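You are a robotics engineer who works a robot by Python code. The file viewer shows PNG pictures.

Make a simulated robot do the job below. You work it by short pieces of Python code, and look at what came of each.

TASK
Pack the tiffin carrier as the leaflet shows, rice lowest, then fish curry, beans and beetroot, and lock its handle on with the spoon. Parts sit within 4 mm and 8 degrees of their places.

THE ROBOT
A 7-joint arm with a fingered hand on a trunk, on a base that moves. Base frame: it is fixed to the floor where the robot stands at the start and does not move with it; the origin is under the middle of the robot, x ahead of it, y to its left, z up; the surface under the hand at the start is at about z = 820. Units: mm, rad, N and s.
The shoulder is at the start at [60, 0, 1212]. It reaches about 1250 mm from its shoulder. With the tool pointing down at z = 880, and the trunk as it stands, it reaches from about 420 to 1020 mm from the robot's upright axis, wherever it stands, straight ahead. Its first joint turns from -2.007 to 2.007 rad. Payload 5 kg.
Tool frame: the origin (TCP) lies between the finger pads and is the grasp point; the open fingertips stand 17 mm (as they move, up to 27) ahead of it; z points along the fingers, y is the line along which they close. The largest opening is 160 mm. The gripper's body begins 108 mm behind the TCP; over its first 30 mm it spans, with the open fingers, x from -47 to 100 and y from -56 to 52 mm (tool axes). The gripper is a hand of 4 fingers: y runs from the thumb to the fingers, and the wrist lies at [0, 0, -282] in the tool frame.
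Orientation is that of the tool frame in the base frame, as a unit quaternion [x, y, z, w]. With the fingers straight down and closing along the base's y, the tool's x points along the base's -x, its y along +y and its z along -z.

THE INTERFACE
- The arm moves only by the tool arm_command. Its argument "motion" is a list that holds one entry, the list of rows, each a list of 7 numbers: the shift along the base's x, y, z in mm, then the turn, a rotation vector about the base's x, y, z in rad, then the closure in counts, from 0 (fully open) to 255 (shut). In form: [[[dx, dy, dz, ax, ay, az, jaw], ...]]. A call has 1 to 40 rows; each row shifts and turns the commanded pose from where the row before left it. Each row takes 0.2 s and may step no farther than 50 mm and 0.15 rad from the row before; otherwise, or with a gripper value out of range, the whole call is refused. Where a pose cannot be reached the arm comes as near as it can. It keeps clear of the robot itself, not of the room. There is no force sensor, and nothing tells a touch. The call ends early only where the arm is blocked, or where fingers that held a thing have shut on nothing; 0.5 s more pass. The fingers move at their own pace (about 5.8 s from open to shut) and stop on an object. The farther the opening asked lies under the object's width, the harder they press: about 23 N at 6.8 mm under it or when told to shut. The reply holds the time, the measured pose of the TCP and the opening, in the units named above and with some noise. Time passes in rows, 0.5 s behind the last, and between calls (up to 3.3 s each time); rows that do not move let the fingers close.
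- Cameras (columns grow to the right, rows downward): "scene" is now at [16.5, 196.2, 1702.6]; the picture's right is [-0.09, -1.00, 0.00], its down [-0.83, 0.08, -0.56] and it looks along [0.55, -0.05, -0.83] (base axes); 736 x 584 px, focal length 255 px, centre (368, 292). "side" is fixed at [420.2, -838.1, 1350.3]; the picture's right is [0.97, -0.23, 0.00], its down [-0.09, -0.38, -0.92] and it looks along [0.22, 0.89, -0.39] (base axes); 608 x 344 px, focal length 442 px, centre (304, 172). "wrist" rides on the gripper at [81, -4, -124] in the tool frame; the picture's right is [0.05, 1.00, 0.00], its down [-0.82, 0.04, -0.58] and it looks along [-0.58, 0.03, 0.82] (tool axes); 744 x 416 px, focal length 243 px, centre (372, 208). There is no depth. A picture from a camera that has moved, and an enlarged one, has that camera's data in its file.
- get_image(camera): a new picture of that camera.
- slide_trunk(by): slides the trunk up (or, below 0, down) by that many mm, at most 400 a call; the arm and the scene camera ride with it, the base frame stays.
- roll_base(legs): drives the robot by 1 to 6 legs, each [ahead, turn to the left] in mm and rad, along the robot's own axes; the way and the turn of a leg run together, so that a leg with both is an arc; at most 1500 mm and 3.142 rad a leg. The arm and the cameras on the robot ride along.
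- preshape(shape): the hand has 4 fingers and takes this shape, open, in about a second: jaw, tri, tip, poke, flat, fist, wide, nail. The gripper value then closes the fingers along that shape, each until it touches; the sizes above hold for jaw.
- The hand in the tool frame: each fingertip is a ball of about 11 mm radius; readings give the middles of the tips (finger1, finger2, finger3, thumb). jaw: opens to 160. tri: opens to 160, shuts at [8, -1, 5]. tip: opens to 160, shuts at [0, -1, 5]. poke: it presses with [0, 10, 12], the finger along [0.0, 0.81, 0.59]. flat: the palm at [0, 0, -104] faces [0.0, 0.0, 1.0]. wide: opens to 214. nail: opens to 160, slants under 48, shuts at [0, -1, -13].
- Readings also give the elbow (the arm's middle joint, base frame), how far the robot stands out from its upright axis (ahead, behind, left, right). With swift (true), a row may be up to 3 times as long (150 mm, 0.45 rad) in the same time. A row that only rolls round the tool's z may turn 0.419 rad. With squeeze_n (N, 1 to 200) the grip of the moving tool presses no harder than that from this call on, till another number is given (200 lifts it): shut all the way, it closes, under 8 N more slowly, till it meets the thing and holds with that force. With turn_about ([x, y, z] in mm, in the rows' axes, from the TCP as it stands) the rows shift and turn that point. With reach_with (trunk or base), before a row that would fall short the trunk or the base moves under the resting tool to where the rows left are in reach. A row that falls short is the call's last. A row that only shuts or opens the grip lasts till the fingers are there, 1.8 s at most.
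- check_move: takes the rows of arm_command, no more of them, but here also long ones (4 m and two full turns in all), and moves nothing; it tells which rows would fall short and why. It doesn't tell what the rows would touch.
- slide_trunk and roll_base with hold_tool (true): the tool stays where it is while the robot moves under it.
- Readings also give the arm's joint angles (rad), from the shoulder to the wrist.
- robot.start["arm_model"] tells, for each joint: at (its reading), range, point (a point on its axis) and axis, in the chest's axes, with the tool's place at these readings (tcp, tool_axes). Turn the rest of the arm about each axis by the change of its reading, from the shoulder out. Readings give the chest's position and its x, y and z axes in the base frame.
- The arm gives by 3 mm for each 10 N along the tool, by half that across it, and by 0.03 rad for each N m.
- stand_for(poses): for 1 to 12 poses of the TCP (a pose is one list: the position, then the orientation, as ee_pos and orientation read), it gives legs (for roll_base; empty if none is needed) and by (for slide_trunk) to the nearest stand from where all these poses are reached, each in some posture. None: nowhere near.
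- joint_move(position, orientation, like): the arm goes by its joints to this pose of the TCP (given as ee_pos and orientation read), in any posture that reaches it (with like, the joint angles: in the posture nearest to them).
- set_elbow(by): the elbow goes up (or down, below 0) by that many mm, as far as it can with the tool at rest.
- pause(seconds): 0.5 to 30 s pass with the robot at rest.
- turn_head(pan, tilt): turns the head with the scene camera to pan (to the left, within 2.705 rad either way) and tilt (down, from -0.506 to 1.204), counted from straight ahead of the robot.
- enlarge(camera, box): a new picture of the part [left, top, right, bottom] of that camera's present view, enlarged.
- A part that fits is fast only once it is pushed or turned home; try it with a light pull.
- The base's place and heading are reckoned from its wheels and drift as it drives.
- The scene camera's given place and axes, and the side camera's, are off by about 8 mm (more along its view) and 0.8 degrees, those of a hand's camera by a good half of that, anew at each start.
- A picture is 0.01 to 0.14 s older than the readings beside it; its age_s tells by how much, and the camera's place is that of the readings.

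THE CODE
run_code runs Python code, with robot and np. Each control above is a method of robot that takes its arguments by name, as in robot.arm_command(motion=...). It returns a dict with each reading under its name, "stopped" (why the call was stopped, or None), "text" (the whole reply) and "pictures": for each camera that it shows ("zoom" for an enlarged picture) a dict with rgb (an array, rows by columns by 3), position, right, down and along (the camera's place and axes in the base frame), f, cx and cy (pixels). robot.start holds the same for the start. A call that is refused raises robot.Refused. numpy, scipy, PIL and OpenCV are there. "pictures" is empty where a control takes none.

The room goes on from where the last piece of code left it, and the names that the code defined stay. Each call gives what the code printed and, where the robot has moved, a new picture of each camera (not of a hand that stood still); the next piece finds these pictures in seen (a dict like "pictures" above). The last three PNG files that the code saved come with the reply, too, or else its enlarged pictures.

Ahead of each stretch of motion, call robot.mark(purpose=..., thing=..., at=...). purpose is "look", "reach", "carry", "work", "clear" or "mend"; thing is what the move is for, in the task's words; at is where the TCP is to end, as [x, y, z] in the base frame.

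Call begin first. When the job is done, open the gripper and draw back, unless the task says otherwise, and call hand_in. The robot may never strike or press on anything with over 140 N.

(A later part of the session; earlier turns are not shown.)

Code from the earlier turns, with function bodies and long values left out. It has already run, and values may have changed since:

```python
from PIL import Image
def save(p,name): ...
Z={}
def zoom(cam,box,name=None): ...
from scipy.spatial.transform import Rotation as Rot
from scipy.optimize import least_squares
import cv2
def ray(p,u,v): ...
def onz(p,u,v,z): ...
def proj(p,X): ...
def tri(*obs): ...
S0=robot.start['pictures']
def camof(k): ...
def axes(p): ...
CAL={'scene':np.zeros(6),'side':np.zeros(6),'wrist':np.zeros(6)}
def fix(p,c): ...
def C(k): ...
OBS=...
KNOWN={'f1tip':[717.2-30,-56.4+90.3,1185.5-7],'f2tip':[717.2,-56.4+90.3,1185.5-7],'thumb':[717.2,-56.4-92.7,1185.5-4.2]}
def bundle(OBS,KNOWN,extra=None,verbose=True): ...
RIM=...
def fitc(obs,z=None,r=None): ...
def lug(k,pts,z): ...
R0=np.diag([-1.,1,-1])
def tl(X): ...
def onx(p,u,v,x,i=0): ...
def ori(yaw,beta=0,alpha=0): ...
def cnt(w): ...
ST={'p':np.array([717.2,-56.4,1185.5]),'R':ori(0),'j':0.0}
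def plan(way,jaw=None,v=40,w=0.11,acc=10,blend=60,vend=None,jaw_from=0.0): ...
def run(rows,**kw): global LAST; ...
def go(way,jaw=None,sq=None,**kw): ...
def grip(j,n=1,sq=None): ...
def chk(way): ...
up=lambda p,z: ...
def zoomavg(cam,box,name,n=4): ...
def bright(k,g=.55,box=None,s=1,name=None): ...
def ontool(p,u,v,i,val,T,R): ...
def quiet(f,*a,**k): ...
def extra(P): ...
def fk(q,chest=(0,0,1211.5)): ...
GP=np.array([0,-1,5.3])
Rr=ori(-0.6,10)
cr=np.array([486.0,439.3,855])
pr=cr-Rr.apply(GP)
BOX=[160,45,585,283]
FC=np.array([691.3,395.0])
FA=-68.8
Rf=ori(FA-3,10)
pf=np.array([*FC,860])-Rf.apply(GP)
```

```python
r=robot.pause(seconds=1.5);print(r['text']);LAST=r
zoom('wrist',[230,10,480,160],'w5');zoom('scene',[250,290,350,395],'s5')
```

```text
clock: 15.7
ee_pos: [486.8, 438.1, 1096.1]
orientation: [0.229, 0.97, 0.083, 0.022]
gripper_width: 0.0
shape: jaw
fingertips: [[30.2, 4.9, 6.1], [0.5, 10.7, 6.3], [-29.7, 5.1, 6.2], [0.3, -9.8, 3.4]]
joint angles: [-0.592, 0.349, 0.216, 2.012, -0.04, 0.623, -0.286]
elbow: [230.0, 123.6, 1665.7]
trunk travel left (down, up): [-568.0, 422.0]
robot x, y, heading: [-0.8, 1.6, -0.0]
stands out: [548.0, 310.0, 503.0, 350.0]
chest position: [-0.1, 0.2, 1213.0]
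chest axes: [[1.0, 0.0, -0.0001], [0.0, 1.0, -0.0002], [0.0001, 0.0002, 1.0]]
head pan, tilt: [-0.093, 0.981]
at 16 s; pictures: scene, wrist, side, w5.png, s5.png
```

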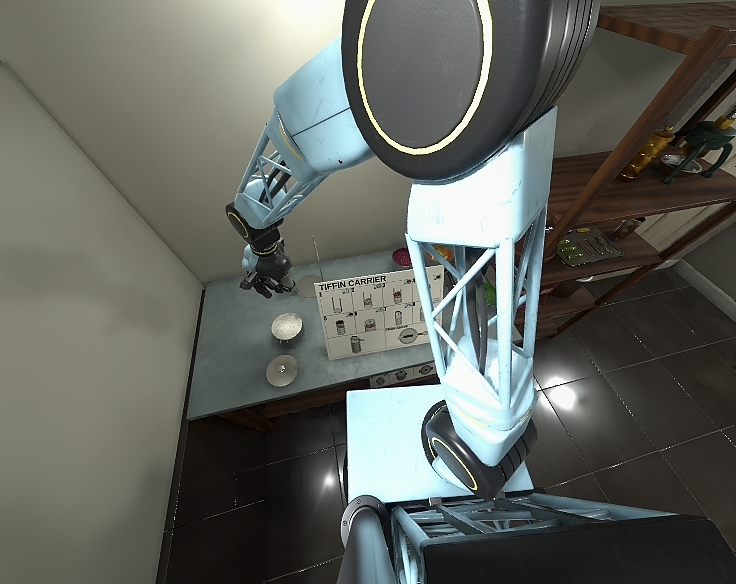

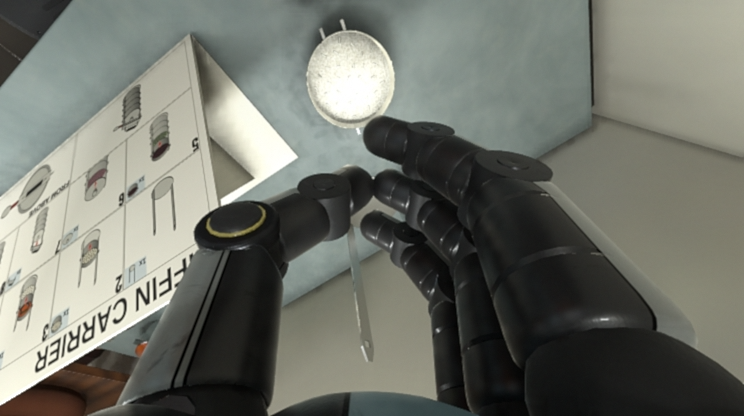

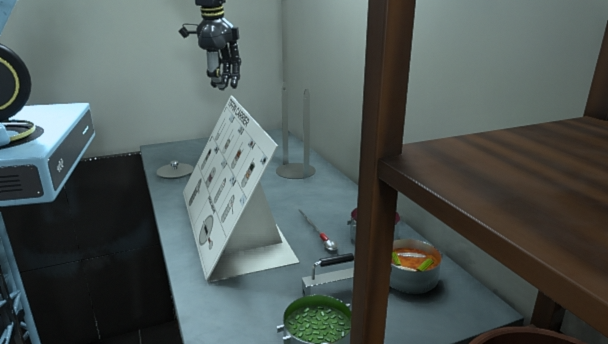

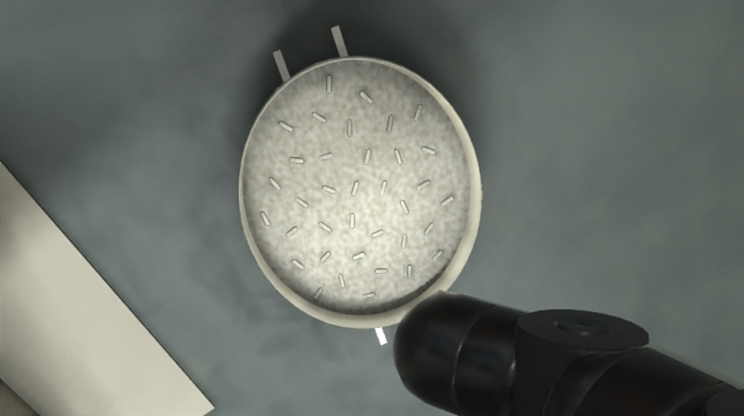

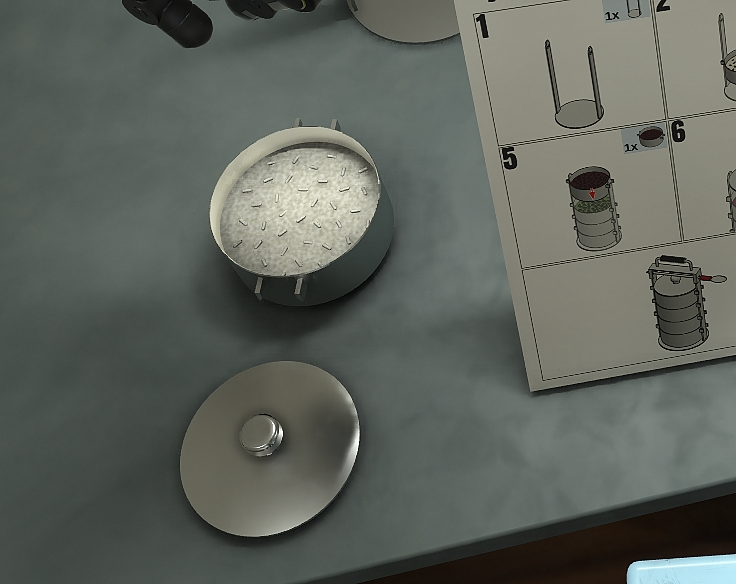

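```python
def sync():
    p=robot.get_image(camera='wrist')['pictures']['wrist']; return toolpose(p)
CAMR=R0.T@axes(S0['wrist']).T   # camera axes (columns) in tool frame
CAMP=np.array([81.2,-4.3,-123.3])
def toolpose(p):
    R=Rot.from_matrix(axes(p).T@CAMR.T); return np.array(p['position'])-R.apply(CAMP),R
p,R=sync();print(p,R.as_quat(),(R*ori(0,10).inv()).as_euler('zyx',degrees=True))
RIM['rice']=[('w5',[(239,190),(252,125),(295,74),(355,56),(420,76),(465,130),(482,200),(465,270),(420,315),(365,328),(300,308),(255,255)]),('s5',[(209,210),(228,165),(270,134),(315,125),(360,140),(381,178),(368,228),(325,266),(275,277),(228,256)])]
print(fitc(RIM['rice']))
X=lug('s5',[(258,293),(299,293),(297,119),(335,119)],875.6);d=X[2:].mean(0)-X[:2].mean(0);print(X.mean(0),np.degrees(np.arctan2(d[1],d[0])))
X=lug('w5',[(277,51),(384,344)],875.6);d=X[1]-X[0];print(np.degrees(np.arctan2(d[1],d[0])))
print(Z['w4']['position'],Z['w4']['age_s'],fitc([('w4',[(231,115),(243,80),(280,61),(320,75),(344,110),(345,150),(325,177),(295,185),(260,172),(238,145)])],r=55.3))
bright('w4',.9,box=(200,20,400,210),s=4,name='a')
bright('d_fish',.6,box=(60,20,300,250),s=4,name='b')
```

```text
[ 487.459  437.479 1097.889] [0.23  0.969 0.083 0.022] [-26.749  -0.145  -0.227]
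(array([474.183, 456.939, 878.292,  55.173]), np.float64(0.5946466667191384))
[472.349 456.071 875.6  ] -4.677655017871315
-5.599384136729792
[ 403.   451.5 1218.7] 0.117 (array([484.339, 394.526, 885.859,  55.297]), np.float64(1.2681698685115983))
at 16 s; pictures: a.png, b.png
```

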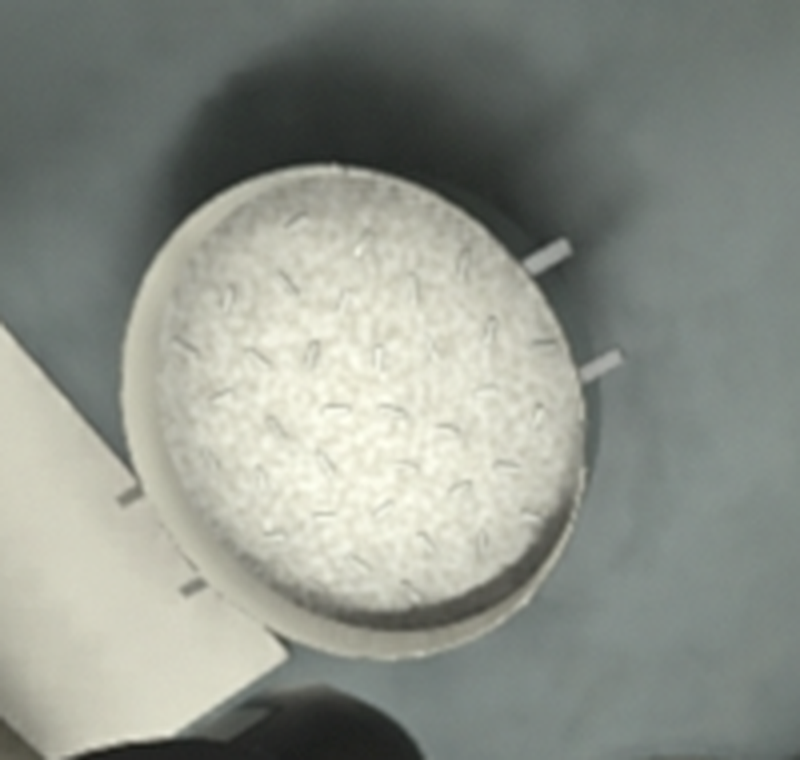

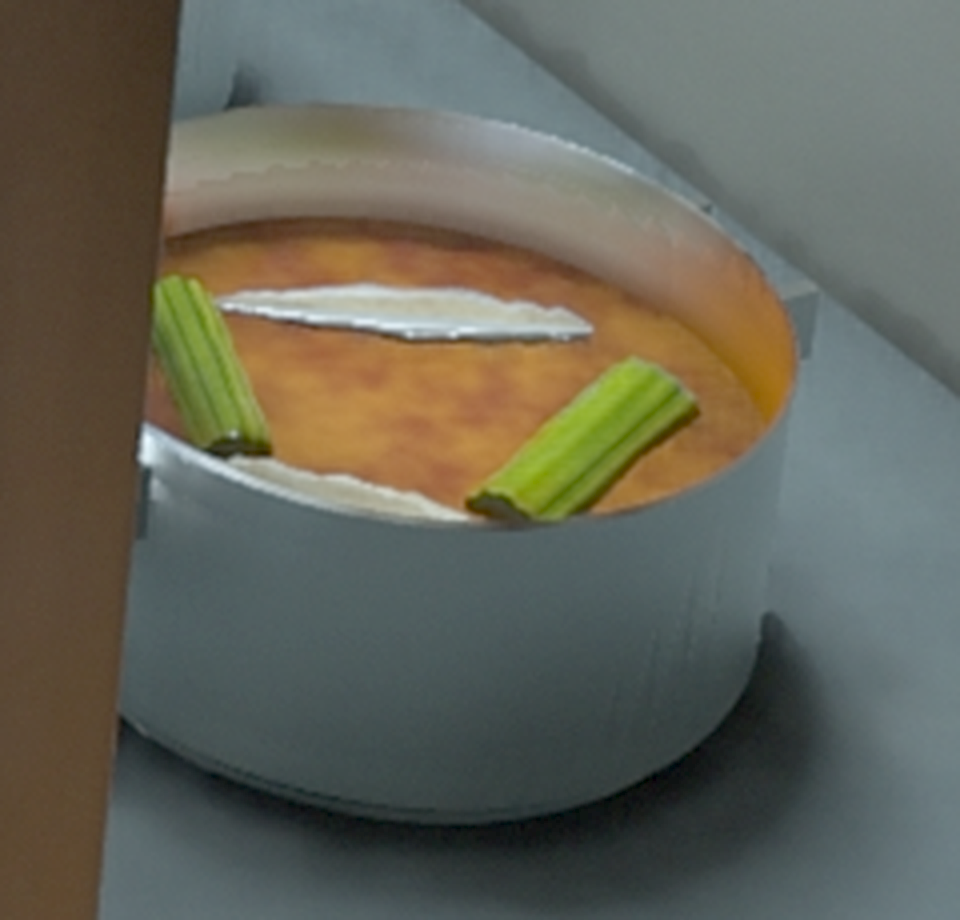

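```python
bright('s4',.6,box=(180,240,320,380),s=6,name='a')
T4,R4=toolpose(Z['w4'])
print(Z['s4']['position'],Z['s5']['position'])
for uv in [(241,273),(260,281),(245,310)]: print([ontool(C('s4'),*uv,2,z,T4,R4) for z in (-151,-154,-157)])
print([ontool(C('s4'),268,335,2,z,T4,R4) for z in (-120,-123,-126)])
print('bracket',[ontool(C('s4'),*uv,2,-141.5,T4,R4) for uv in [(72,498),(88,510)]])
```

```text
[  16.4  196.6 1703.1] [  16.4  196.5 1703.1]
[array([ -66.3,    3. , -151. ]), array([ -64.2,    1.2, -154. ]), array([ -62.1,   -0.6, -157. ])]
[array([ -66.6,   -5.5, -151. ]), array([ -64.4,   -7.2, -154. ]), array([ -62.3,   -9. , -157. ])]
[array([ -50.8,   -8.8, -151. ]), array([ -48.8,  -10.5, -154. ]), array([ -46.7,  -12.2, -157. ])]
[array([ -64.9,   -6. , -120. ]), array([ -63. ,   -7.7, -123. ]), array([ -61. ,   -9.3, -126. ])]
bracket [array([  50.8,   -0.2, -141.5]), array([  52.5,   -8.2, -141.5])]
at 16 s; pictures: a.png
```

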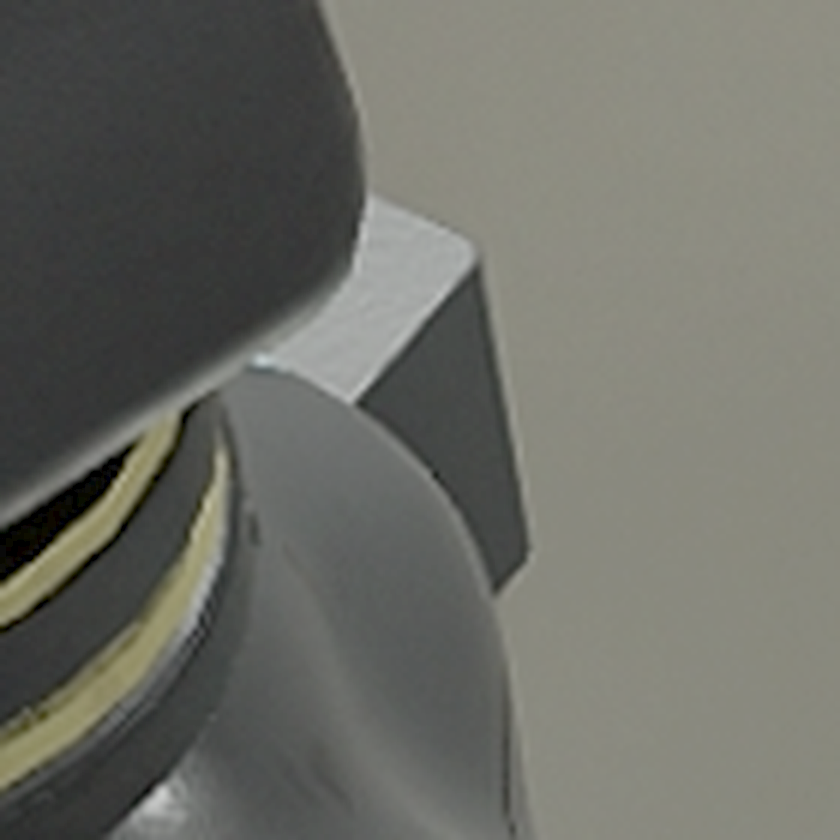

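```python
ST['p'],ST['R']=sync();ST['j']=255
def run(rows,**kw):
    global LAST
    for i in range(0,len(rows),40):
        ch=rows[i:i+40]; r=robot.arm_command(motion=[ch],**kw); LAST=r
        for a in ch: ST['p']=ST['p']+a[:3]; ST['R']=Rot.from_rotvec(a[3:6])*ST['R']; ST['j']=a[6]
        if r['stopped']:
            print('STOPPED',r['text']); ST['p'],ST['R']=sync(); break
    p,R=sync(); er=np.degrees((R*ST['R'].inv()).as_rotvec())
    print(len(rows),'rows; t',r['clock'],'pos',p.round(1),r['ee_pos'],'err',(p-ST['p']).round(1),er.round(2),'w',r['gripper_width'],'tips',r['fingertips'],'q',r['joint angles'])
    return r
Rr=ori(-5-4,9.5); cr=np.array([473.3,456.5,850]); pr=cr-Rr.apply(GP)
robot.mark(purpose='mend',thing='rice tin',at=pr.round().tolist())
r=go([(up(pr,925),Rr)],jaw=cnt(132),v=8.5,acc=5)
zoom('wrist',BOX,'w6')
```

```text
22 rows; t 20.6 pos [473.1 456.9 924.5] [473.2, 456.5, 923.5] err [-0.2  0.3 -0.5] [ 0.09  0.21 -0.04] w 130.7 tips [[30.3, 76.2, 6.1], [0.3, 76.8, 5.9], [-30.0, 76.1, 6.1], [0.3, -78.9, 3.8]] q [-0.576, 0.646, 0.262, 2.039, -0.162, 0.346, -0.489]
at 21 s; pictures: scene, wrist, side, w6.png
```

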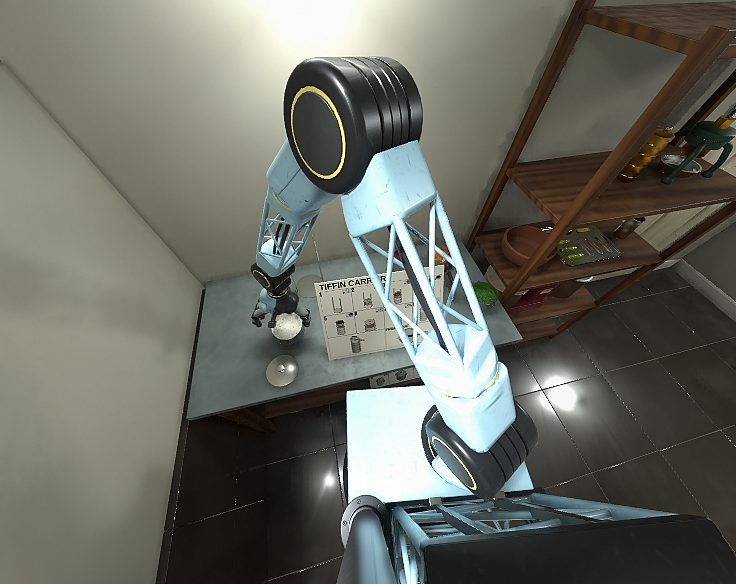

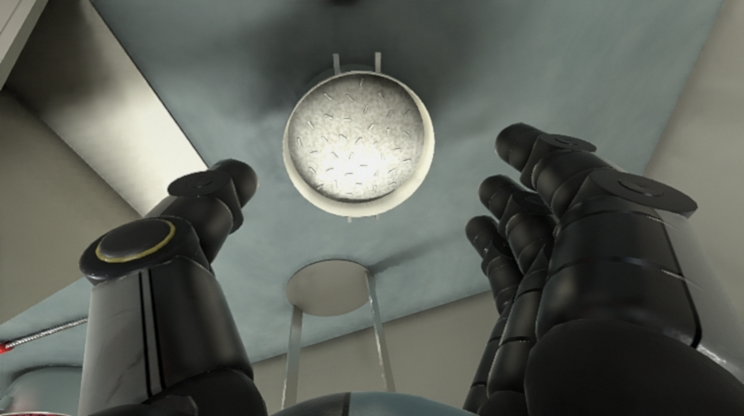

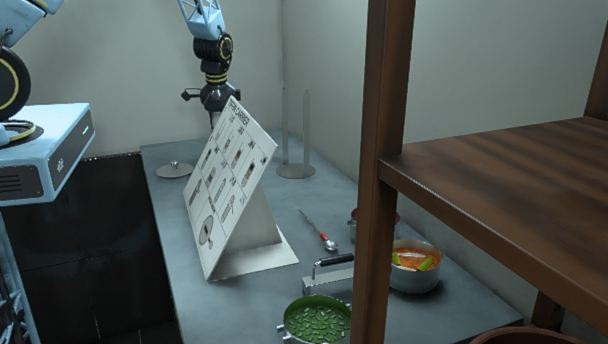

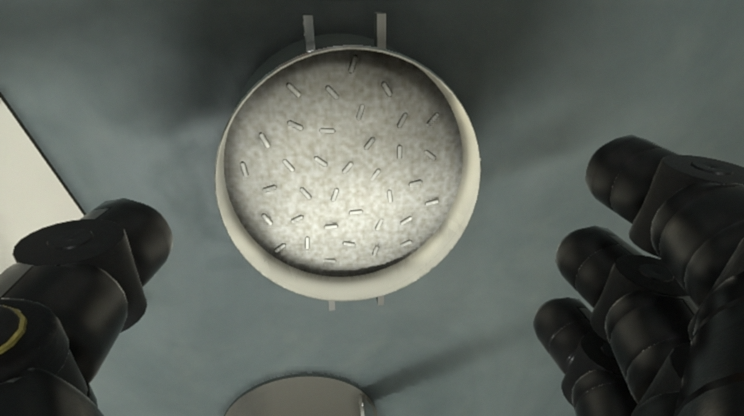

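```python
from scipy.ndimage import map_coordinates,gaussian_filter
def circ(x,r,th):
    R=Rot.from_rotvec([x[3],x[4],0]); return x[:3]+R.apply(np.stack([r*np.cos(th),r*np.sin(th),0*th],1))
def rimfit(k,c0,r=55.3,tilt=False,t0=(0,0),win=(10,5,3),draw=True):
    c=C(k); G=gaussian_filter(Z[k]['rgb'].astype(float),(.8,.8,0)); x=np.array([*c0,*t0],float); th=np.linspace(0,2*np.pi,180,endpoint=False)
    for W in win:
        a=proj(c,circ(x,r,th)); t=proj(c,circ(x,r,th+.01))-a; n=np.stack([t[:,1],-t[:,0]],1); n/=np.linalg.norm(n,axis=1)[:,None]
        n*=np.sign(((a-a.mean(0))*n).sum(1))[:,None]
        s=np.arange(-W,W+.01,.25); Q=a[:,None]+n[:,None]*s[None,:,None]
        I=np.stack([map_coordinates(G[...,j],[Q[...,1]-.5,Q[...,0]-.5],order=1,mode='nearest') for j in range(3)],-1)
        g=np.linalg.norm(np.gradient(I,axis=1),axis=2); idx=[]
        for gi in g:
            pk=[i for i in range(1,len(s)-1) if gi[i]>=gi[i-1] and gi[i]>=gi[i+1] and gi[i]>.5*gi.max()]
            idx.append(pk[-1] if pk else int(gi.argmax()))
        idx=np.array(idx);E=Q[np.arange(len(th)),idx]; ok=g.max(1)>.8
        def res(y):
            xx=np.array([*y[:3],*(y[3:] if tilt else x[3:])]); return (((proj(c,circ(xx,r,th))-E)*n).sum(1))[ok]
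        so=least_squares(res,x if tilt else x[:3],loss='cauchy',f_scale=.5,x_scale=[1,1,1,.01,.01][:5 if tilt else 3]); x[:len(so.x)]=so.x
    if draw:
        im=Z[k]['rgb'].copy()
        for u,v in proj(c,circ(x,r,th[::2])): cv2.circle(im,(int(u),int(v)),1,(255,0,0),-1)
        Image.fromarray(im).save('fit.png')
    print(k,'rim',x[:3].round(2),'tilt deg',np.degrees(x[3:]).round(2),'mad',np.median(abs(so.fun)).round(2),ok.sum())
    return x
for k,c0 in [('w2_rice',[486,439,877]),('w3_ref',[485,439,877]),('w3_grip',[485,439,877]),('w5',[473,456,877]),('s5',[473,456,877]),('w6',[473,456,877])]:
    rimfit(k,c0);rimfit(k,c0,tilt=True)
X=lug('w6',[(308,15),(382,13),(332,310),(380,304)],875.6);d=X[2:].mean(0)-X[:2].mean(0);print(X,X.mean(0),np.degrees(np.arctan2(d[1],d[0])))
```

```text
w2_rice rim [486.58 439.44 875.51] tilt deg [0. 0.] mad 0.25 180
w2_rice rim [486.57 439.46 875.22] tilt deg [ 0.09 -0.46] mad 0.22 180
w3_ref rim [483.7  439.09 875.87] tilt deg [0. 0.] mad 0.5 179
w3_ref rim [483.81 439.28 875.56] tilt deg [ 0.13 -1.28] mad 0.28 180
w3_grip rim [484.23 439.46 877.23] tilt deg [0. 0.] mad 0.65 180
w3_grip rim [484.41 439.67 876.23] tilt deg [ 0.39 -1.16] mad 0.25 180
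w5 rim [474.5  456.75 875.04] tilt deg [0. 0.] mad 0.24 180
w5 rim [474.49 456.82 874.8 ] tilt deg [-0.42 -0.58] mad 0.23 180
s5 rim [478.49 460.07 869.62] tilt deg [0. 0.] mad 0.25 180
s5 rim [478.63 460.15 869.38] tilt deg [-0.05 -0.13] mad 0.23 180
w6 rim [472.92 457.7  876.23] tilt deg [0. 0.] mad 0.25 180
w6 rim [472.9  457.75 875.88] tilt deg [-0.08 -0.64] mad 0.24 180
[[407.141 450.849 875.6  ]
 [409.386 475.522 875.6  ]
 [531.742 438.996 875.6  ]
 [533.623 463.407 875.6  ]] [470.473 457.194 875.6  ] -5.501783877567029
at 21 s; pictures: fit.png
```

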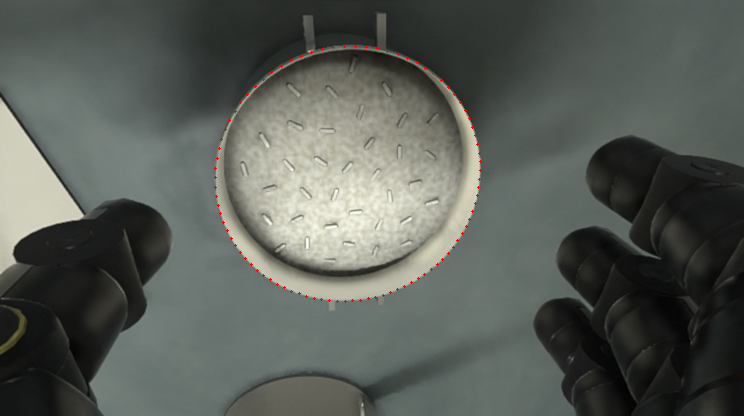

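```python
def rimedges(k,x,r=55.3,W=3):
    c=C(k); G=gaussian_filter(Z[k]['rgb'].astype(float),(.8,.8,0)); th=np.linspace(0,2*np.pi,60,endpoint=False)
    a=proj(c,circ(x,r,th)); t=proj(c,circ(x,r,th+.01))-a; n=np.stack([t[:,1],-t[:,0]],1); n/=np.linalg.norm(n,axis=1)[:,None]
    n*=np.sign(((a-a.mean(0))*n).sum(1))[:,None]
    s=np.arange(-W,W+.01,.25); Q=a[:,None]+n[:,None]*s[None,:,None]
    I=np.stack([map_coordinates(G[...,j],[Q[...,1]-.5,Q[...,0]-.5],order=1,mode='nearest') for j in range(3)],-1)
    g=np.linalg.norm(np.gradient(I,axis=1),axis=2); E=[]
    for gi,q in zip(g,Q):
        pk=[i for i in range(1,len(s)-1) if gi[i]>=gi[i-1] and gi[i]>=gi[i+1] and gi[i]>.5*gi.max()]
        if pk and gi.max()>.8:E.append(q[pk[-1]])
    return np.array(E)
def onzv(p,E,z):
    d=p['along']+np.outer((E[:,0]-p['cx'])/p['f'],p['right'])+np.outer((E[:,1]-p['cy'])/p['f'],p['down'])
    return p['position']+d*((z-p['position'][2])/d[:,2])[:,None]
RE={}
for n,c0,ks in [('a',[486,439,876],['w2_rice','w3_ref','s_rice']),('b',[473,457,876],['w5','w6','s5']),('f',[793,-184.5,876],['w_fish','s_right']),('t',[782.5,-23.5,876],['w_beet','s_right'])]:
    RE[n]=(c0,[(k,rimedges(k,quiet(rimfit,k,c0,tilt=True,draw=False)[0])) for k in ks])
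def bundle2(OBS,KNOWN,extra,freef=False):
    names=list(OBS); X0=np.array([tri(*[(C(k),u,v) for k,u,v in OBS[n]])[0] for n in names]); cams=['scene','side','wrist']; nP=3*len(names)
    def res(x,show=False):
        cal={c:x[6*i:6*i+6]*np.array([1,1,1,.001,.001,.001]) for i,c in enumerate(cams)}; P=dict(zip(names,x[18:18+nP].reshape(-1,3))); y=x[18+nP:]; r=[];cc={}
        def cam(k):
            if k not in cc:
                cc[k]=fix(Z[k],cal[camof(k)]); cc[k]['f']=cc[k]['f']*(1+y[2+cams.index(camof(k))]*.001)
            return cc[k]
        for n in names:
            for k,u,v in OBS[n]:
                e=proj(cam(k),P[n])-[u,v]; s=max(Z[k]['f']*0.0012,1.0)*(8 if (n in KNOWN and k[0]=='w') else 1); r+=list(e/s)
                if show: print(n,k,e.round(1),end=' | ')
            if show: print(P[n].round(1))
            if n in KNOWN: r+=list((P[n]-KNOWN[n])/1.5)
        for i,(n,(c0,L)) in enumerate(RE.items()):
            for k,E in L:
                e=np.linalg.norm(onzv(cam(k),E,y[0])[:,:2]-y[5+2*i:7+2*i],axis=1)-y[1]; r+=list(e/(1.0 if k[0]=='w' else 2.5))
                if show: print(n,k,y[5+2*i:7+2*i],e.mean().round(2),e.std().round(2))
        for c in cams:
            s=.6 if c=='wrist' else 1
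            r+=list(cal[c][:3]/np.array([8,8,12])/s)+list(cal[c][3:]/0.014/s)
        r+=extra(P)+list(y[2:5]/(20 if freef else .01))
        if show: print(y[:5])
        return (cal,P) if show else np.array(r)
    x0=np.concatenate([CAL[c]/np.array([1,1,1,.001,.001,.001]) for c in cams]+[X0.ravel(),[876,55.3,0,0,0]]+[v[0][:2] for v in RE.values()])
    s=least_squares(res,x0,loss='soft_l1',f_scale=1.5)
    cal,P=res(s.x,True); print(s.cost,cal); return cal,P
(cal,P),o=quiet(bundle2,OBS,KNOWN,extra);print('\n'.join(o))
(cal2,P2),o=quiet(bundle2,OBS,KNOWN,extra,True);print('\n'.join(o[-12:]))
```

```text
tFR w_thumb [0.2 0.2] | tFR s_right [1.3 0.2] | tFR d_fish [-0.2 -0.1] | [ 936.9 -332.6  819.9]
tNL d_lid [1.4 1.7] | tNL s_left [-0.1  0.2] | [193.6 754.8 819.9]
tFL s_left [ 0.1 -0.7] | tFL d_frame [-1.5 -0. ] | [746.2 849.6 817.2]
lTL s_leaf [-0.1  0.3] | lTL d_frame [0.3 0.6] | [ 500.5  324.1 1085.9]
lTR s_leaf [ 0.2 -0.2] | lTR d_frame [-0.1 -0.4] | [ 549.1  -91.4 1085.5]
lBR s_leaf [-0.5 -0.4] | lBR d_leaf [-0.5  1. ] | [ 400.1 -108.3  827.3]
lBL s_leaf [ 0.2 -0.2] | lBL d_lid [-0.6 -1.2] | [350.7 307.7 827. ]
knob s_rice [-0.1 -0.4] | knob d_lid [-0.7  0.4] | [325.8 466.7 858.4]
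pLt s_frame [-0.8  2.2] | pLt d_frame [ 1.1 -0.4] | pLt w2_frame [-0.2  0.2] | [ 669.5  449.  1088.8]
pRt s_frame [0.  2.3] | pRt d_frame [ 1.4 -1.2] | [ 711.3  340.1 1089. ]
pLb s_frame [-1.2 -0.6] | pLb d_frame [-0.6 -0.6] | pLb w_frame [-0.4 -0.2] | pLb w2_frame [0.1 0. ] | [657.6 445.8 826. ]
pRb d_frame [-0.5  0.2] | pRb w_frame [-0.  -0.2] | pRb w2_frame [0.  0.6] | [700.6 337.2 825.7]
pRb2 d_frame [-0.2 -0.3] | pRb2 w_frame [-0.  0.] | [718.3 342.3 825.7]
h1 s_right [-0.1  0.5] | h1 d_handle [ 0.4 -0. ] | [ 574.  -182.2  857.7]
h2 s_right [ 0.1 -0.2] | h2 d_handle [-0.2 -0.1] | [ 575.9 -208.7  857.6]
dr1 s_right [-0.9 -0.5] | dr1 w_fish [-0.2 -0.2] | dr1 d_fish [0.1 0. ] | [ 830.8 -187.4  858.2]
dr2 s_right [-0.3  0.6] | dr2 w_fish [-0.2  0.4] | dr2 d_fish [-0.8  0.1] | [ 793.3 -212.7  859.7]
f1 s_right [-0.6  0. ] | f1 w_fish [-0.1 -0.1] | f1 d_fish [ 0.1 -0.1] | [ 828.8 -171.2  857.9]
sptip w_spoon [-0.1  0.2] | sptip d_leaf [-1.4 -0.2] | [640.2 142.9 823.8]
spred w_spoon [ 0.1 -0.3] | spred d_leaf [1.7 0. ] | [662.5   1.8 828.3]
f1tip s_hand [-0.4 -0.8] | f1tip d_hand [0.3 0.1] | f1tip w_fing [-4.5 -8.3] | [ 687.2   34.4 1178.9]
f2tip d_hand [0.2 0. ] | f2tip w_fing [ 0.4 -2.4] | [ 717.4   33.9 1178.7]
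thumb s_hand [ 1.1 -1.4] | thumb w_thumb [ 5.5 -1.8] | [ 716.5 -148.6 1180.1]
r1 s_rice [0.3 0.1] | r1 w2_rice [0.1 0. ] | [421.8 423.4 873.6]
r2 s_rice [0.7 0.6] | r2 w2_rice [0.1 0.1] | [420.7 448.8 873.5]
r3 s_rice [ 0.2 -1.2] | r3 w2_rice [ 0.1 -0.2] | [548.7 429.1 873.5]
r4 s_rice [-0.8 -1.7] | r4 w2_rice [-0.1 -0.3] | [547.9 454.4 873.4]
f1b d2_hand [0.3 1.4] | f1b s2_hand [-1.2 -0.5] | [ 444.9  511.3 1060.8]
a w2_rice [485.34  439.264] 0.11 0.2
a w3_ref [485.34  439.264] -0.15 0.37
a s_rice [485.34  439.264] -0.27 0.48
b w5 [472.994 457.419] 0.03 0.28
b w6 [472.994 457.419] 0.21 0.22
b s5 [472.994 457.419] -0.16 0.37
f w_fish [ 790.963 -183.836] -0.04 0.21
f s_right [ 790.963 -183.836] -0.05 0.56
t w_beet [780.165 -23.509] -0.08 0.29
t s_right [780.165 -23.509] -0.08 0.63
[876.087  55.106   0.      0.      0.   ]
35.462260028949515 {'scene': array([  1.625, -15.675,  -3.862,  -0.013,   0.01 ,   0.022]), 'side': array([ 2.969, -5.567, -0.324, -0.001,  0.005,  0.001]), 'wrist': array([-0.058,  5.711,  7.572, -0.005,  0.001,  0.003])}
a w2_rice [485.369 439.191] 0.11 0.2
a w3_ref [485.369 439.191] -0.14 0.37
a s_rice [485.369 439.191] -0.26 0.46
b w5 [472.999 457.341] 0.03 0.28
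b w6 [472.999 457.341] 0.21 0.22
b s5 [472.999 457.341] -0.14 0.38
f w_fish [ 790.969 -183.819] -0.05 0.21
f s_right [ 790.969 -183.819] -0.06 0.56
t w_beet [780.162 -23.589] -0.09 0.29
t s_right [780.162 -23.589] -0.1 0.63
[876.079  55.087   8.826   1.207   0.91 ]
34.763464451242655 {'scene': array([  0.37 , -14.192, -12.092,  -0.015,   0.009,   0.022]), 'side': array([ 3.103, -5.498, -1.525, -0.001,  0.005,  0.001]), 'wrist': array([-0.144,  5.795,  7.482, -0.005,  0.001,  0.003])}
at 21 s; pictures: none, as the robot has not moved
```

```python
CAL.update(cal)
Rr=ori(-5.4-4,9.5); cr=np.array([473.2,457.2,851]); pr=cr-Rr.apply(GP)
robot.mark(purpose='mend',thing='rice tin',at=pr.round().tolist())
rows=plan([(pr,Rr)],v=25,acc=8,vend=6)+[[0,0,0,0,0,0,cnt(92)]]
r=run(rows,squeeze_n=200)
zoom('wrist',BOX,'w7');x=rimfit('w7',[473,457.4,876],r=55.1,tilt=True)
```

```text
8 rows; t 23.8 pos [472.8 455.9 856.1] [473.6, 458.0, 854.4] err [-0.4 -1.4 -0.3] [-0.28  0.31 -0.15] w 97.1 tips [[30.3, 54.8, 7.2], [-0.3, 62.6, 6.4], [-30.7, 54.8, 6.8], [-0.2, -65.3, 5.3]] q [-0.62, 0.766, 0.209, 2.019, -0.185, 0.244, -0.464]
w7 rim [472.97 455.6  877.35] tilt deg [-0.06  0.61] mad 0.31 178
at 24 s; pictures: scene, wrist, side, w7.png, fit.png
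```

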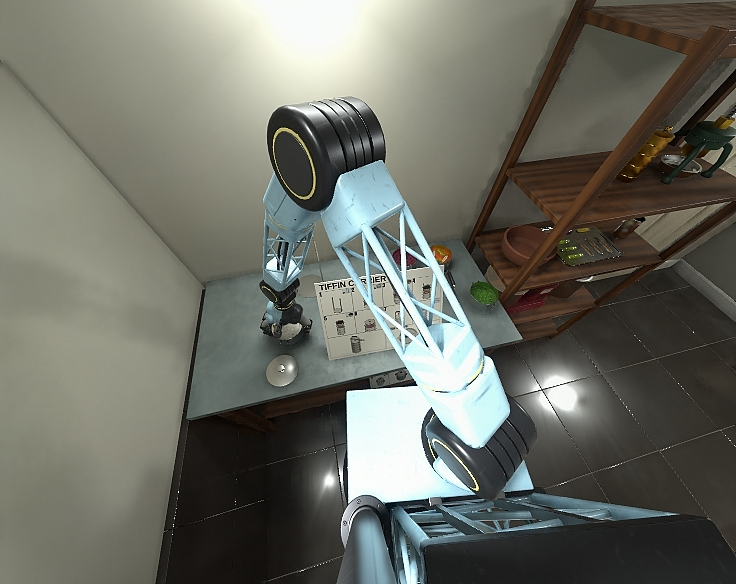

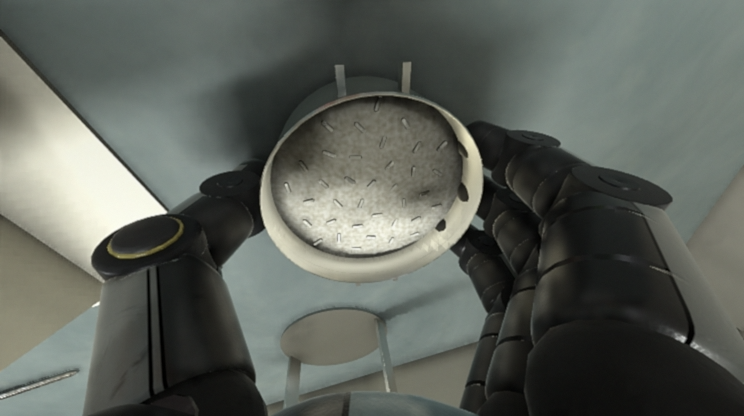

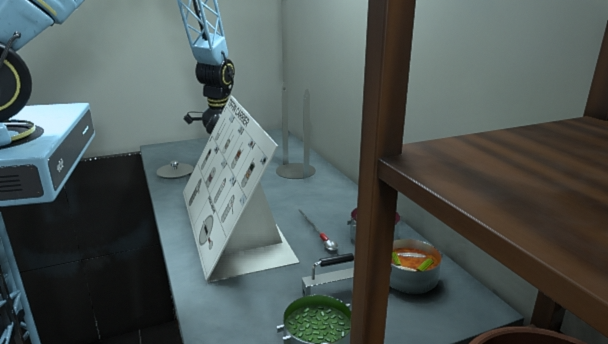

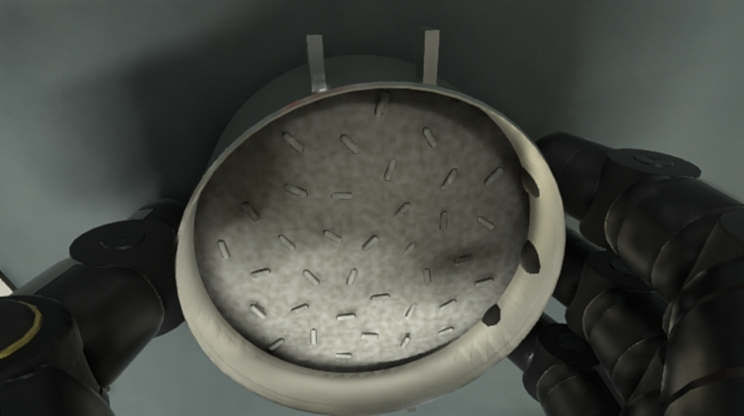

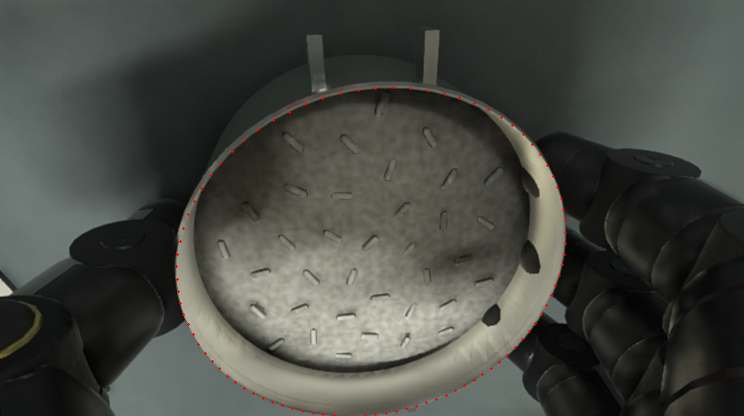

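```python
BOX=[150,45,595,294]
def intool(k,x):
    T,R=toolpose(Z[k]); return R.inv().apply(x[:3]-T)
def held(k,r=55.1,draw=False):
    global HC,HN
    zoom('wrist',BOX,k); T,R=toolpose(Z[k]); n=R.apply(HN)
    x=rimfit(k,T+R.apply(HC),r=r,tilt=True,t0=(-n[1],n[0]),draw=draw); HC=intool(k,x); HN=R.inv().apply(Rot.from_rotvec([x[3],x[4],0]).apply([0,0,1])); print('   in tool',HC.round(2),np.degrees(HN[:2]).round(2)); return x
HC=intool('w7',x);HN=ST['R'].inv().apply([0,0,1]);print(HC)
robot.mark(purpose='mend',thing='rice tin',at=(pr+[0,0,8]).round().tolist())
r=run([[0,0,4,0,0,0,ST['j']]]*2);held('w8')
r=robot.pause(seconds=1.5);print(r['clock'],r['fingertips']);held('w9')
```

```text
[ -0.12    3.143 -21.029]
2 rows; t 24.7 pos [473.  455.4 861.3] [472.1, 457.2, 859.8] err [-0.2 -1.9 -3.1] [-0.01  0.32 -0.16] w 94.9 tips [[30.5, 54.3, 7.8], [-0.2, 61.9, 5.4], [-29.5, 54.4, 5.7], [-0.5, -67.4, 3.6]] q [-0.613, 0.754, 0.216, 2.025, -0.183, 0.248, -0.466]
w8 rim [471.83 453.32 882.39] tilt deg [ 0.73 -0.69] mad 0.3 180
   in tool [  0.9    1.21 -21.14] [0.87 8.56]
26.2 [[30.5, 54.3, 7.8], [-0.2, 61.9, 5.4], [-29.5, 54.4, 5.7], [-0.5, -67.4, 3.6]]
w9 rim [471.64 455.48 884.16] tilt deg [ 0.81 -0.76] mad 0.34 180
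   in tool [  0.83   0.83 -21.07] [0.9  8.37]
at 26 s; pictures: scene, wrist, side, w8.png, w9.png
```

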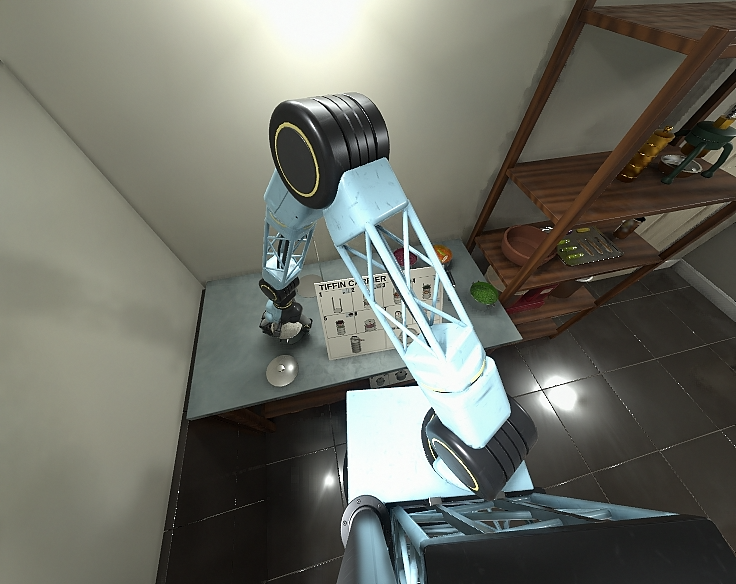

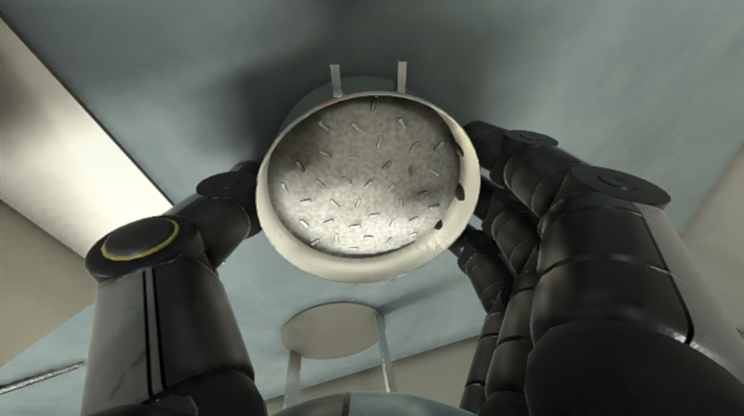

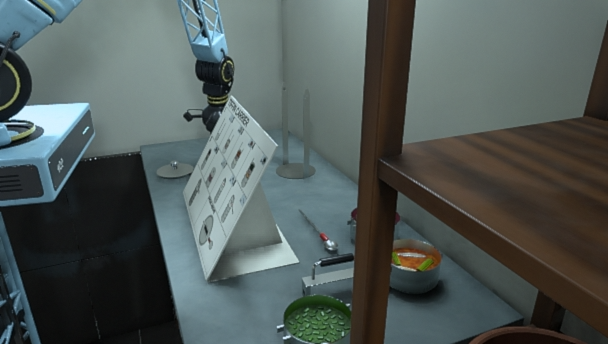

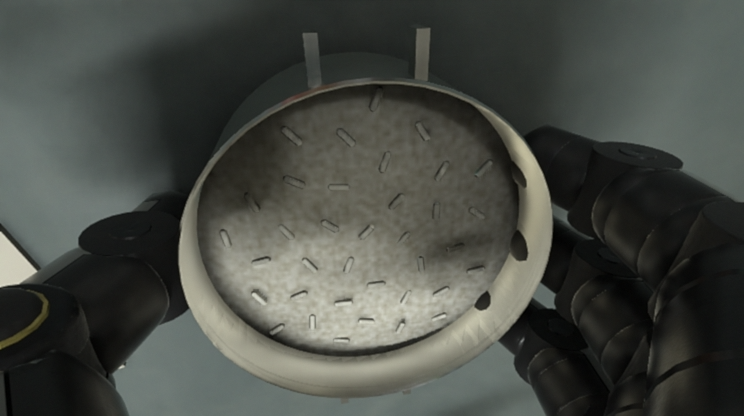

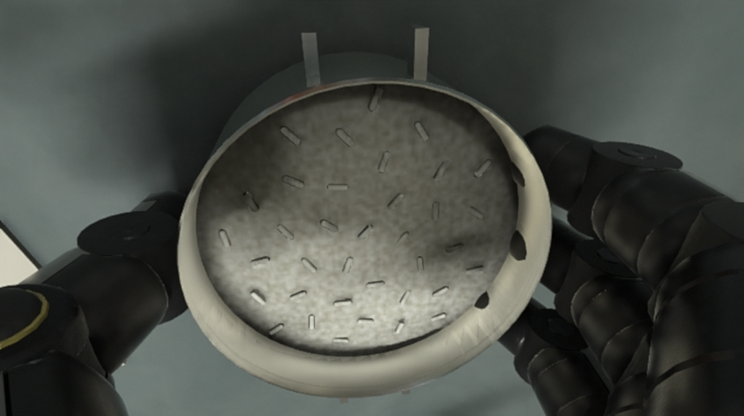

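```python
FC=(P['pLt'][:2]+P['pRt'][:2])/2;print(FC)
Rf=ori(FA-4,9.0); pf=np.array([*FC,856])-Rf.apply([0.8,-2.8,5.3])
robot.mark(purpose='carry',thing='rice tin',at=pf.round().tolist())
r=go([(up(pr,915),ori(-15,9.3))],v=20,acc=5,vend=7);held('w10')
```

```text
[690.403 394.583]
6 rows; t 27.7 pos [473.1 457.5 914.7] [473.6, 457.6, 914.1] err [-0.1  0.2 -0.3] [ 0.23  0.19 -0.13] w 95.0 tips [[30.5, 54.3, 7.8], [-0.2, 61.9, 5.4], [-29.5, 54.4, 5.7], [-0.5, -67.4, 3.6]] q [-0.623, 0.653, 0.213, 2.044, -0.136, 0.314, -0.398]
w10 rim [472.32 455.27 935.68] tilt deg [ 0.82 -0.09] mad 0.41 176
   in tool [  0.26   1.11 -21.14] [0.11 8.63]
at 28 s; pictures: scene, wrist, side, w10.png
```

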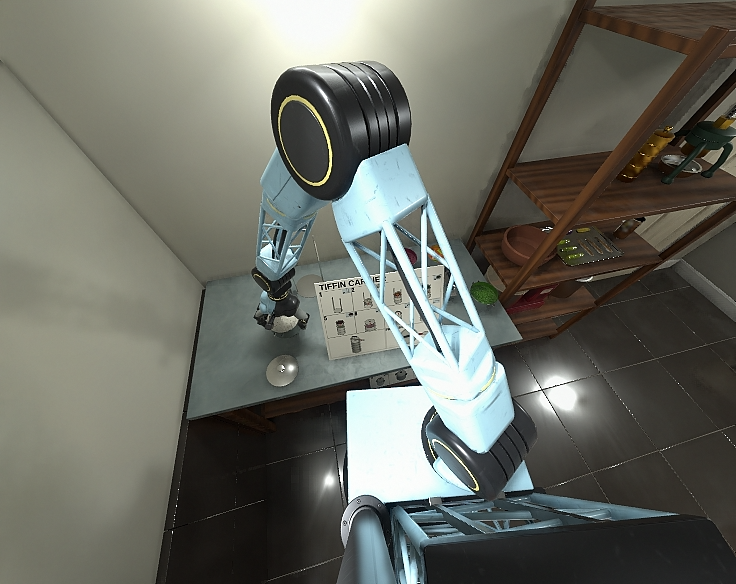

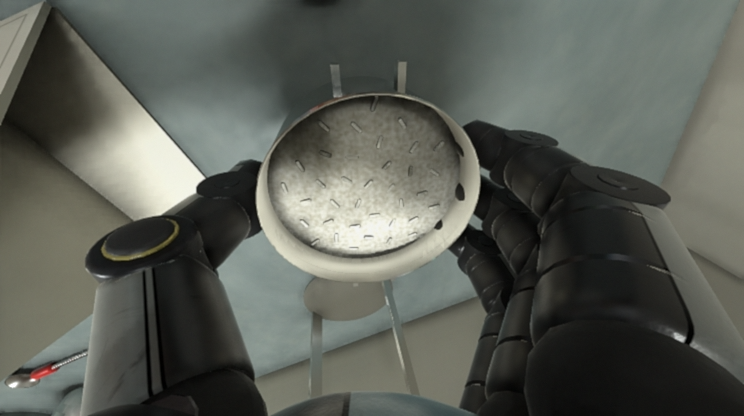

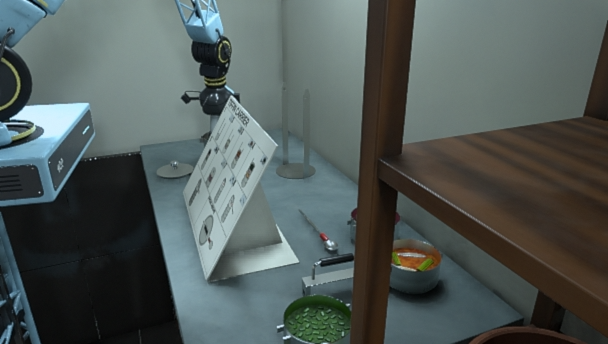

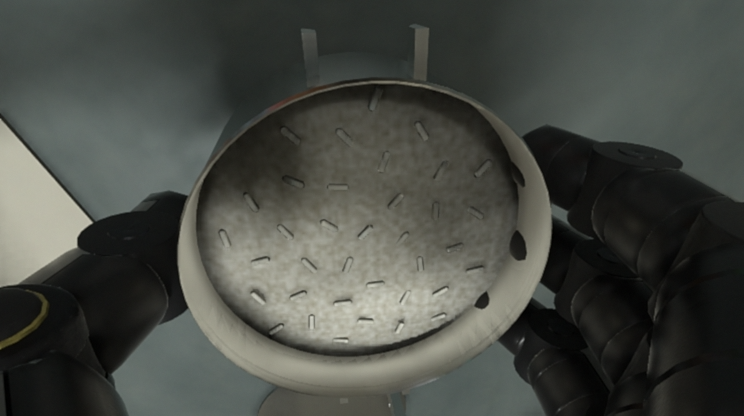

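```python
def lugyaw(k,pts,dz=-3):
    T,R=toolpose(Z[k]);c=C(k);X=[]
    for u,v in pts:
        o,d=ray(c,u,v);o=R.inv().apply(o-T);d=R.inv().apply(d);X.append(o+d*((HC+dz*HN-o)@HN)/(d@HN))
    X=np.array(X);m=X[:2].mean(0)-HC;ey=np.cross([1,0,0],HN)
    s='near lug r %.1f ang %.2f gap %.1f'%(np.linalg.norm(m),np.degrees(np.arctan2(m@ey,m[0])),np.linalg.norm(X[0]-X[1]))
    if len(X)==4: m=X[:2].mean(0)-X[2:].mean(0); s+=' axis %.2f'%np.degrees(np.arctan2(m@ey,m[0]))
    print(s)
lugyaw('w9',[(309,33),(422,28),(344,403),(405,394)])
Rf=ori(FA-4.5,8.6); pf=np.array([*FC,881.5])-Rf.apply([0.5,1.0,-21.1])
r=go([(np.array([490,452,1160]),ori(-45,8.6)),(up(pf,1145),Rf),(up(pf,1132),Rf)],v=28,w=.08,acc=5,vend=5,blend=[85,12]);held('w11')
zoom('side',[255,40,355,120],'d11');zoom('scene',[250,190,340,280],'s11')
for k in ['w11','d11','s11']: bright(k,.7)
```

```text
near lug r 64.8 ang -4.75 gap 24.6 axis -4.24
23 rows; t 32.8 pos [ 692.3  394.9 1131.2] [691.8, 395.1, 1130.0] err [-0.3  0.2 -0.8] [-0.05  0.01  0.07] w 95.0 tips [[30.5, 54.3, 7.8], [-0.2, 61.9, 5.4], [-29.5, 54.4, 5.7], [-0.5, -67.4, 3.6]] q [-0.639, 0.538, -0.091, 1.602, 0.009, 0.859, 0.265]
w11 rim [ 689.9   395.   1152.12] tilt deg [-0.73 -0.42] mad 0.32 179
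   in tool [  0.79   0.85 -21.05] [0.78 8.36]
at 33 s; pictures: scene, wrist, side, w11.png, d11.png, s11.png
```

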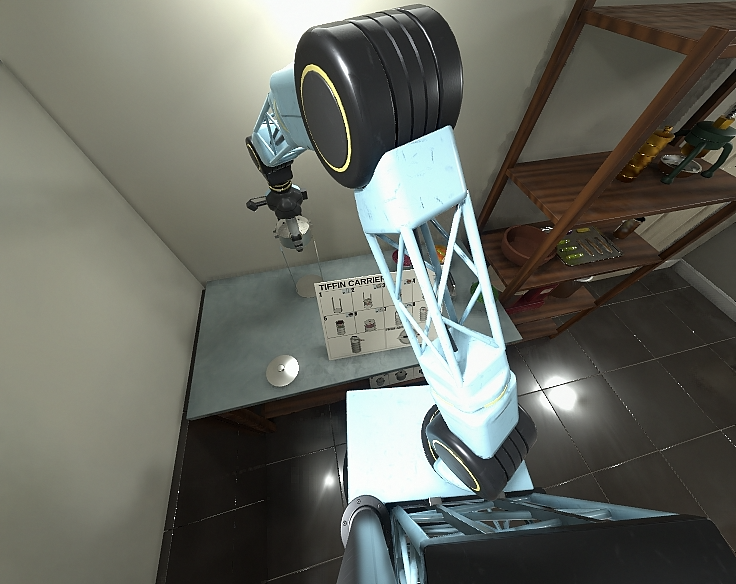

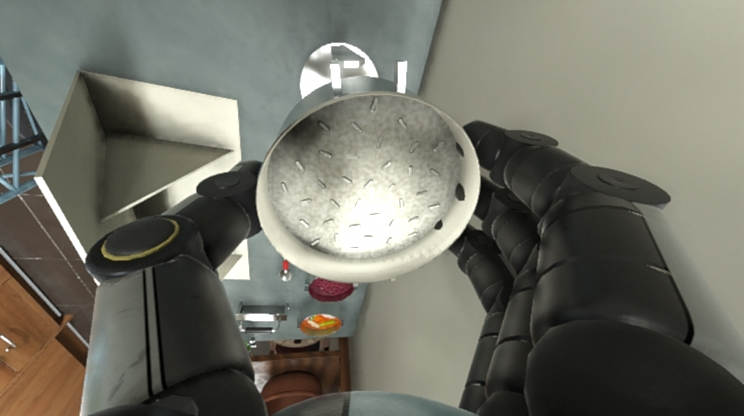

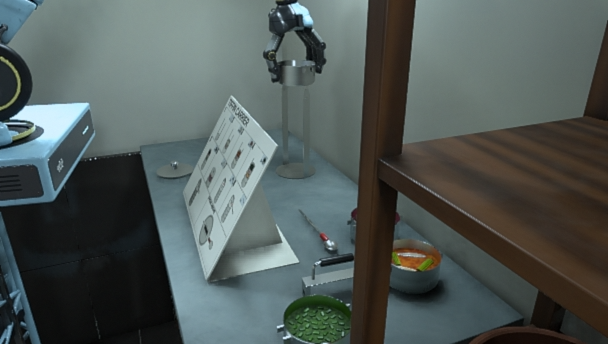

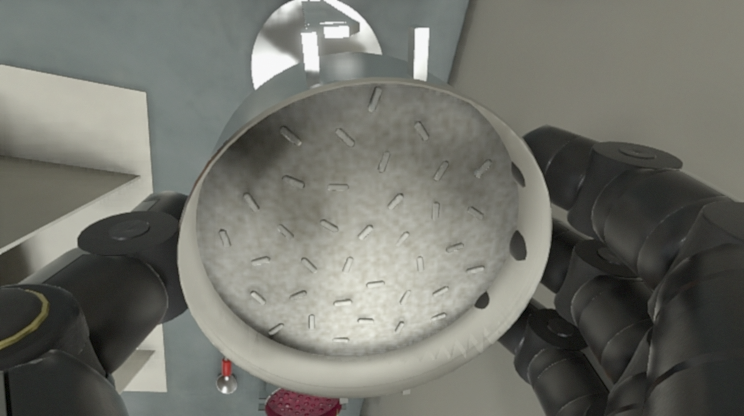

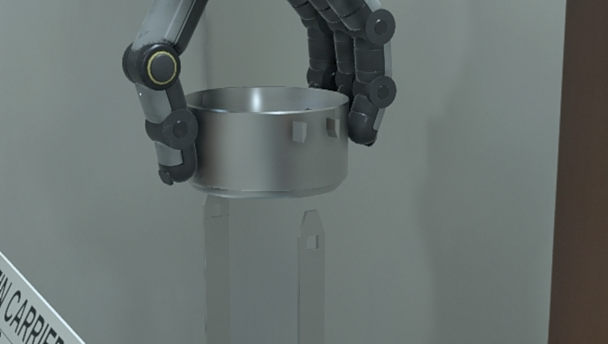

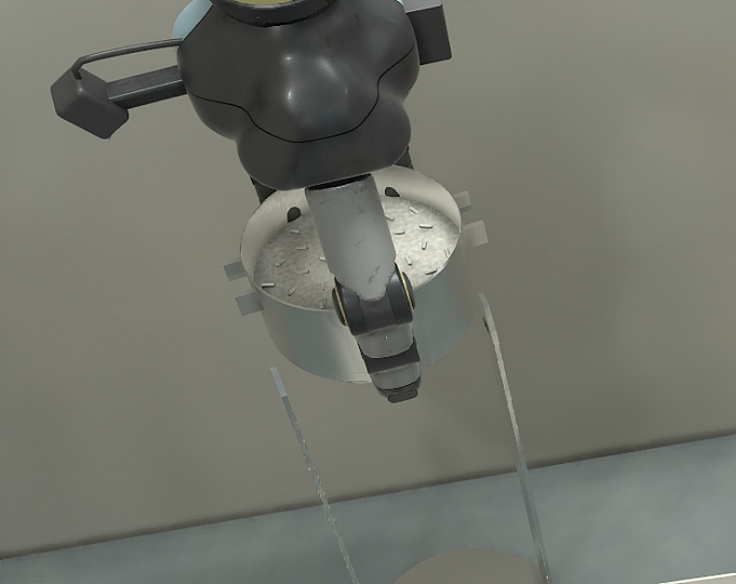

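```python
zoom('wrist',[295,35,419,105],'w11b');zoom('side',[262,52,334,100],'d11b');bright('d11b',.7,s=2)
ea=np.array([np.cos(np.radians(FA)),np.sin(np.radians(FA)),0]); eb=np.array([-ea[1],ea[0],0])
def fr(X): X=np.array(X)-[*FC,0]; return np.array([X@ea,X@eb,X[2]]).round(1)
print('wrist post tip',fr(onz(C('w11'),324,32,1089)),fr(onz(C('w11'),349,32,1089)),'rim',fr([689.9,395,1152.1]))
print('wrist lugs',fr(onz(C('w11'),309,33,1149)),fr(onz(C('w11'),422,28,1149)))
print('post R',fr(tri((C('s11'),483,294),(C('d11'),311,210))[0]))
print('lugs R',fr(tri((C('s11'),484,222),(C('d11'),304,124))[0]),fr(tri((C('s11'),468,193),(C('d11'),338,121))[0]))
print('scene L',fr(onz(C('s11'),274,368,1089)),fr(onz(C('s11'),224,265,1149)),fr(onz(C('s11'),235,300,1149)))
print('scene R',fr(onz(C('s11'),483,294,1089)),fr(onz(C('s11'),484,222,1149)),fr(onz(C('s11'),468,193,1149)))
```

```text
wrist post tip [ -59.6   -6.8 1089. ] [ -59.3    1.7 1089. ] rim [  -0.6   -0.3 1152.1]
wrist lugs [ -64.7  -12.8 1149. ] [ -64.7   11.8 1149. ]
post R [  58.3   -2.1 1089.7]
lugs R [  65.4  -13.  1146. ] [  65.1   13.3 1145.1]
scene L [ -57.7   -7.2 1089. ] [ -62.2    7.6 1149. ] [ -63.1  -19.3 1149. ]
scene R [  58.8    0.2 1089. ] [  64.9  -16.  1149. ] [  64.4    8.8 1149. ]
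at 33 s; pictures: w11b.png, d11b.png
```

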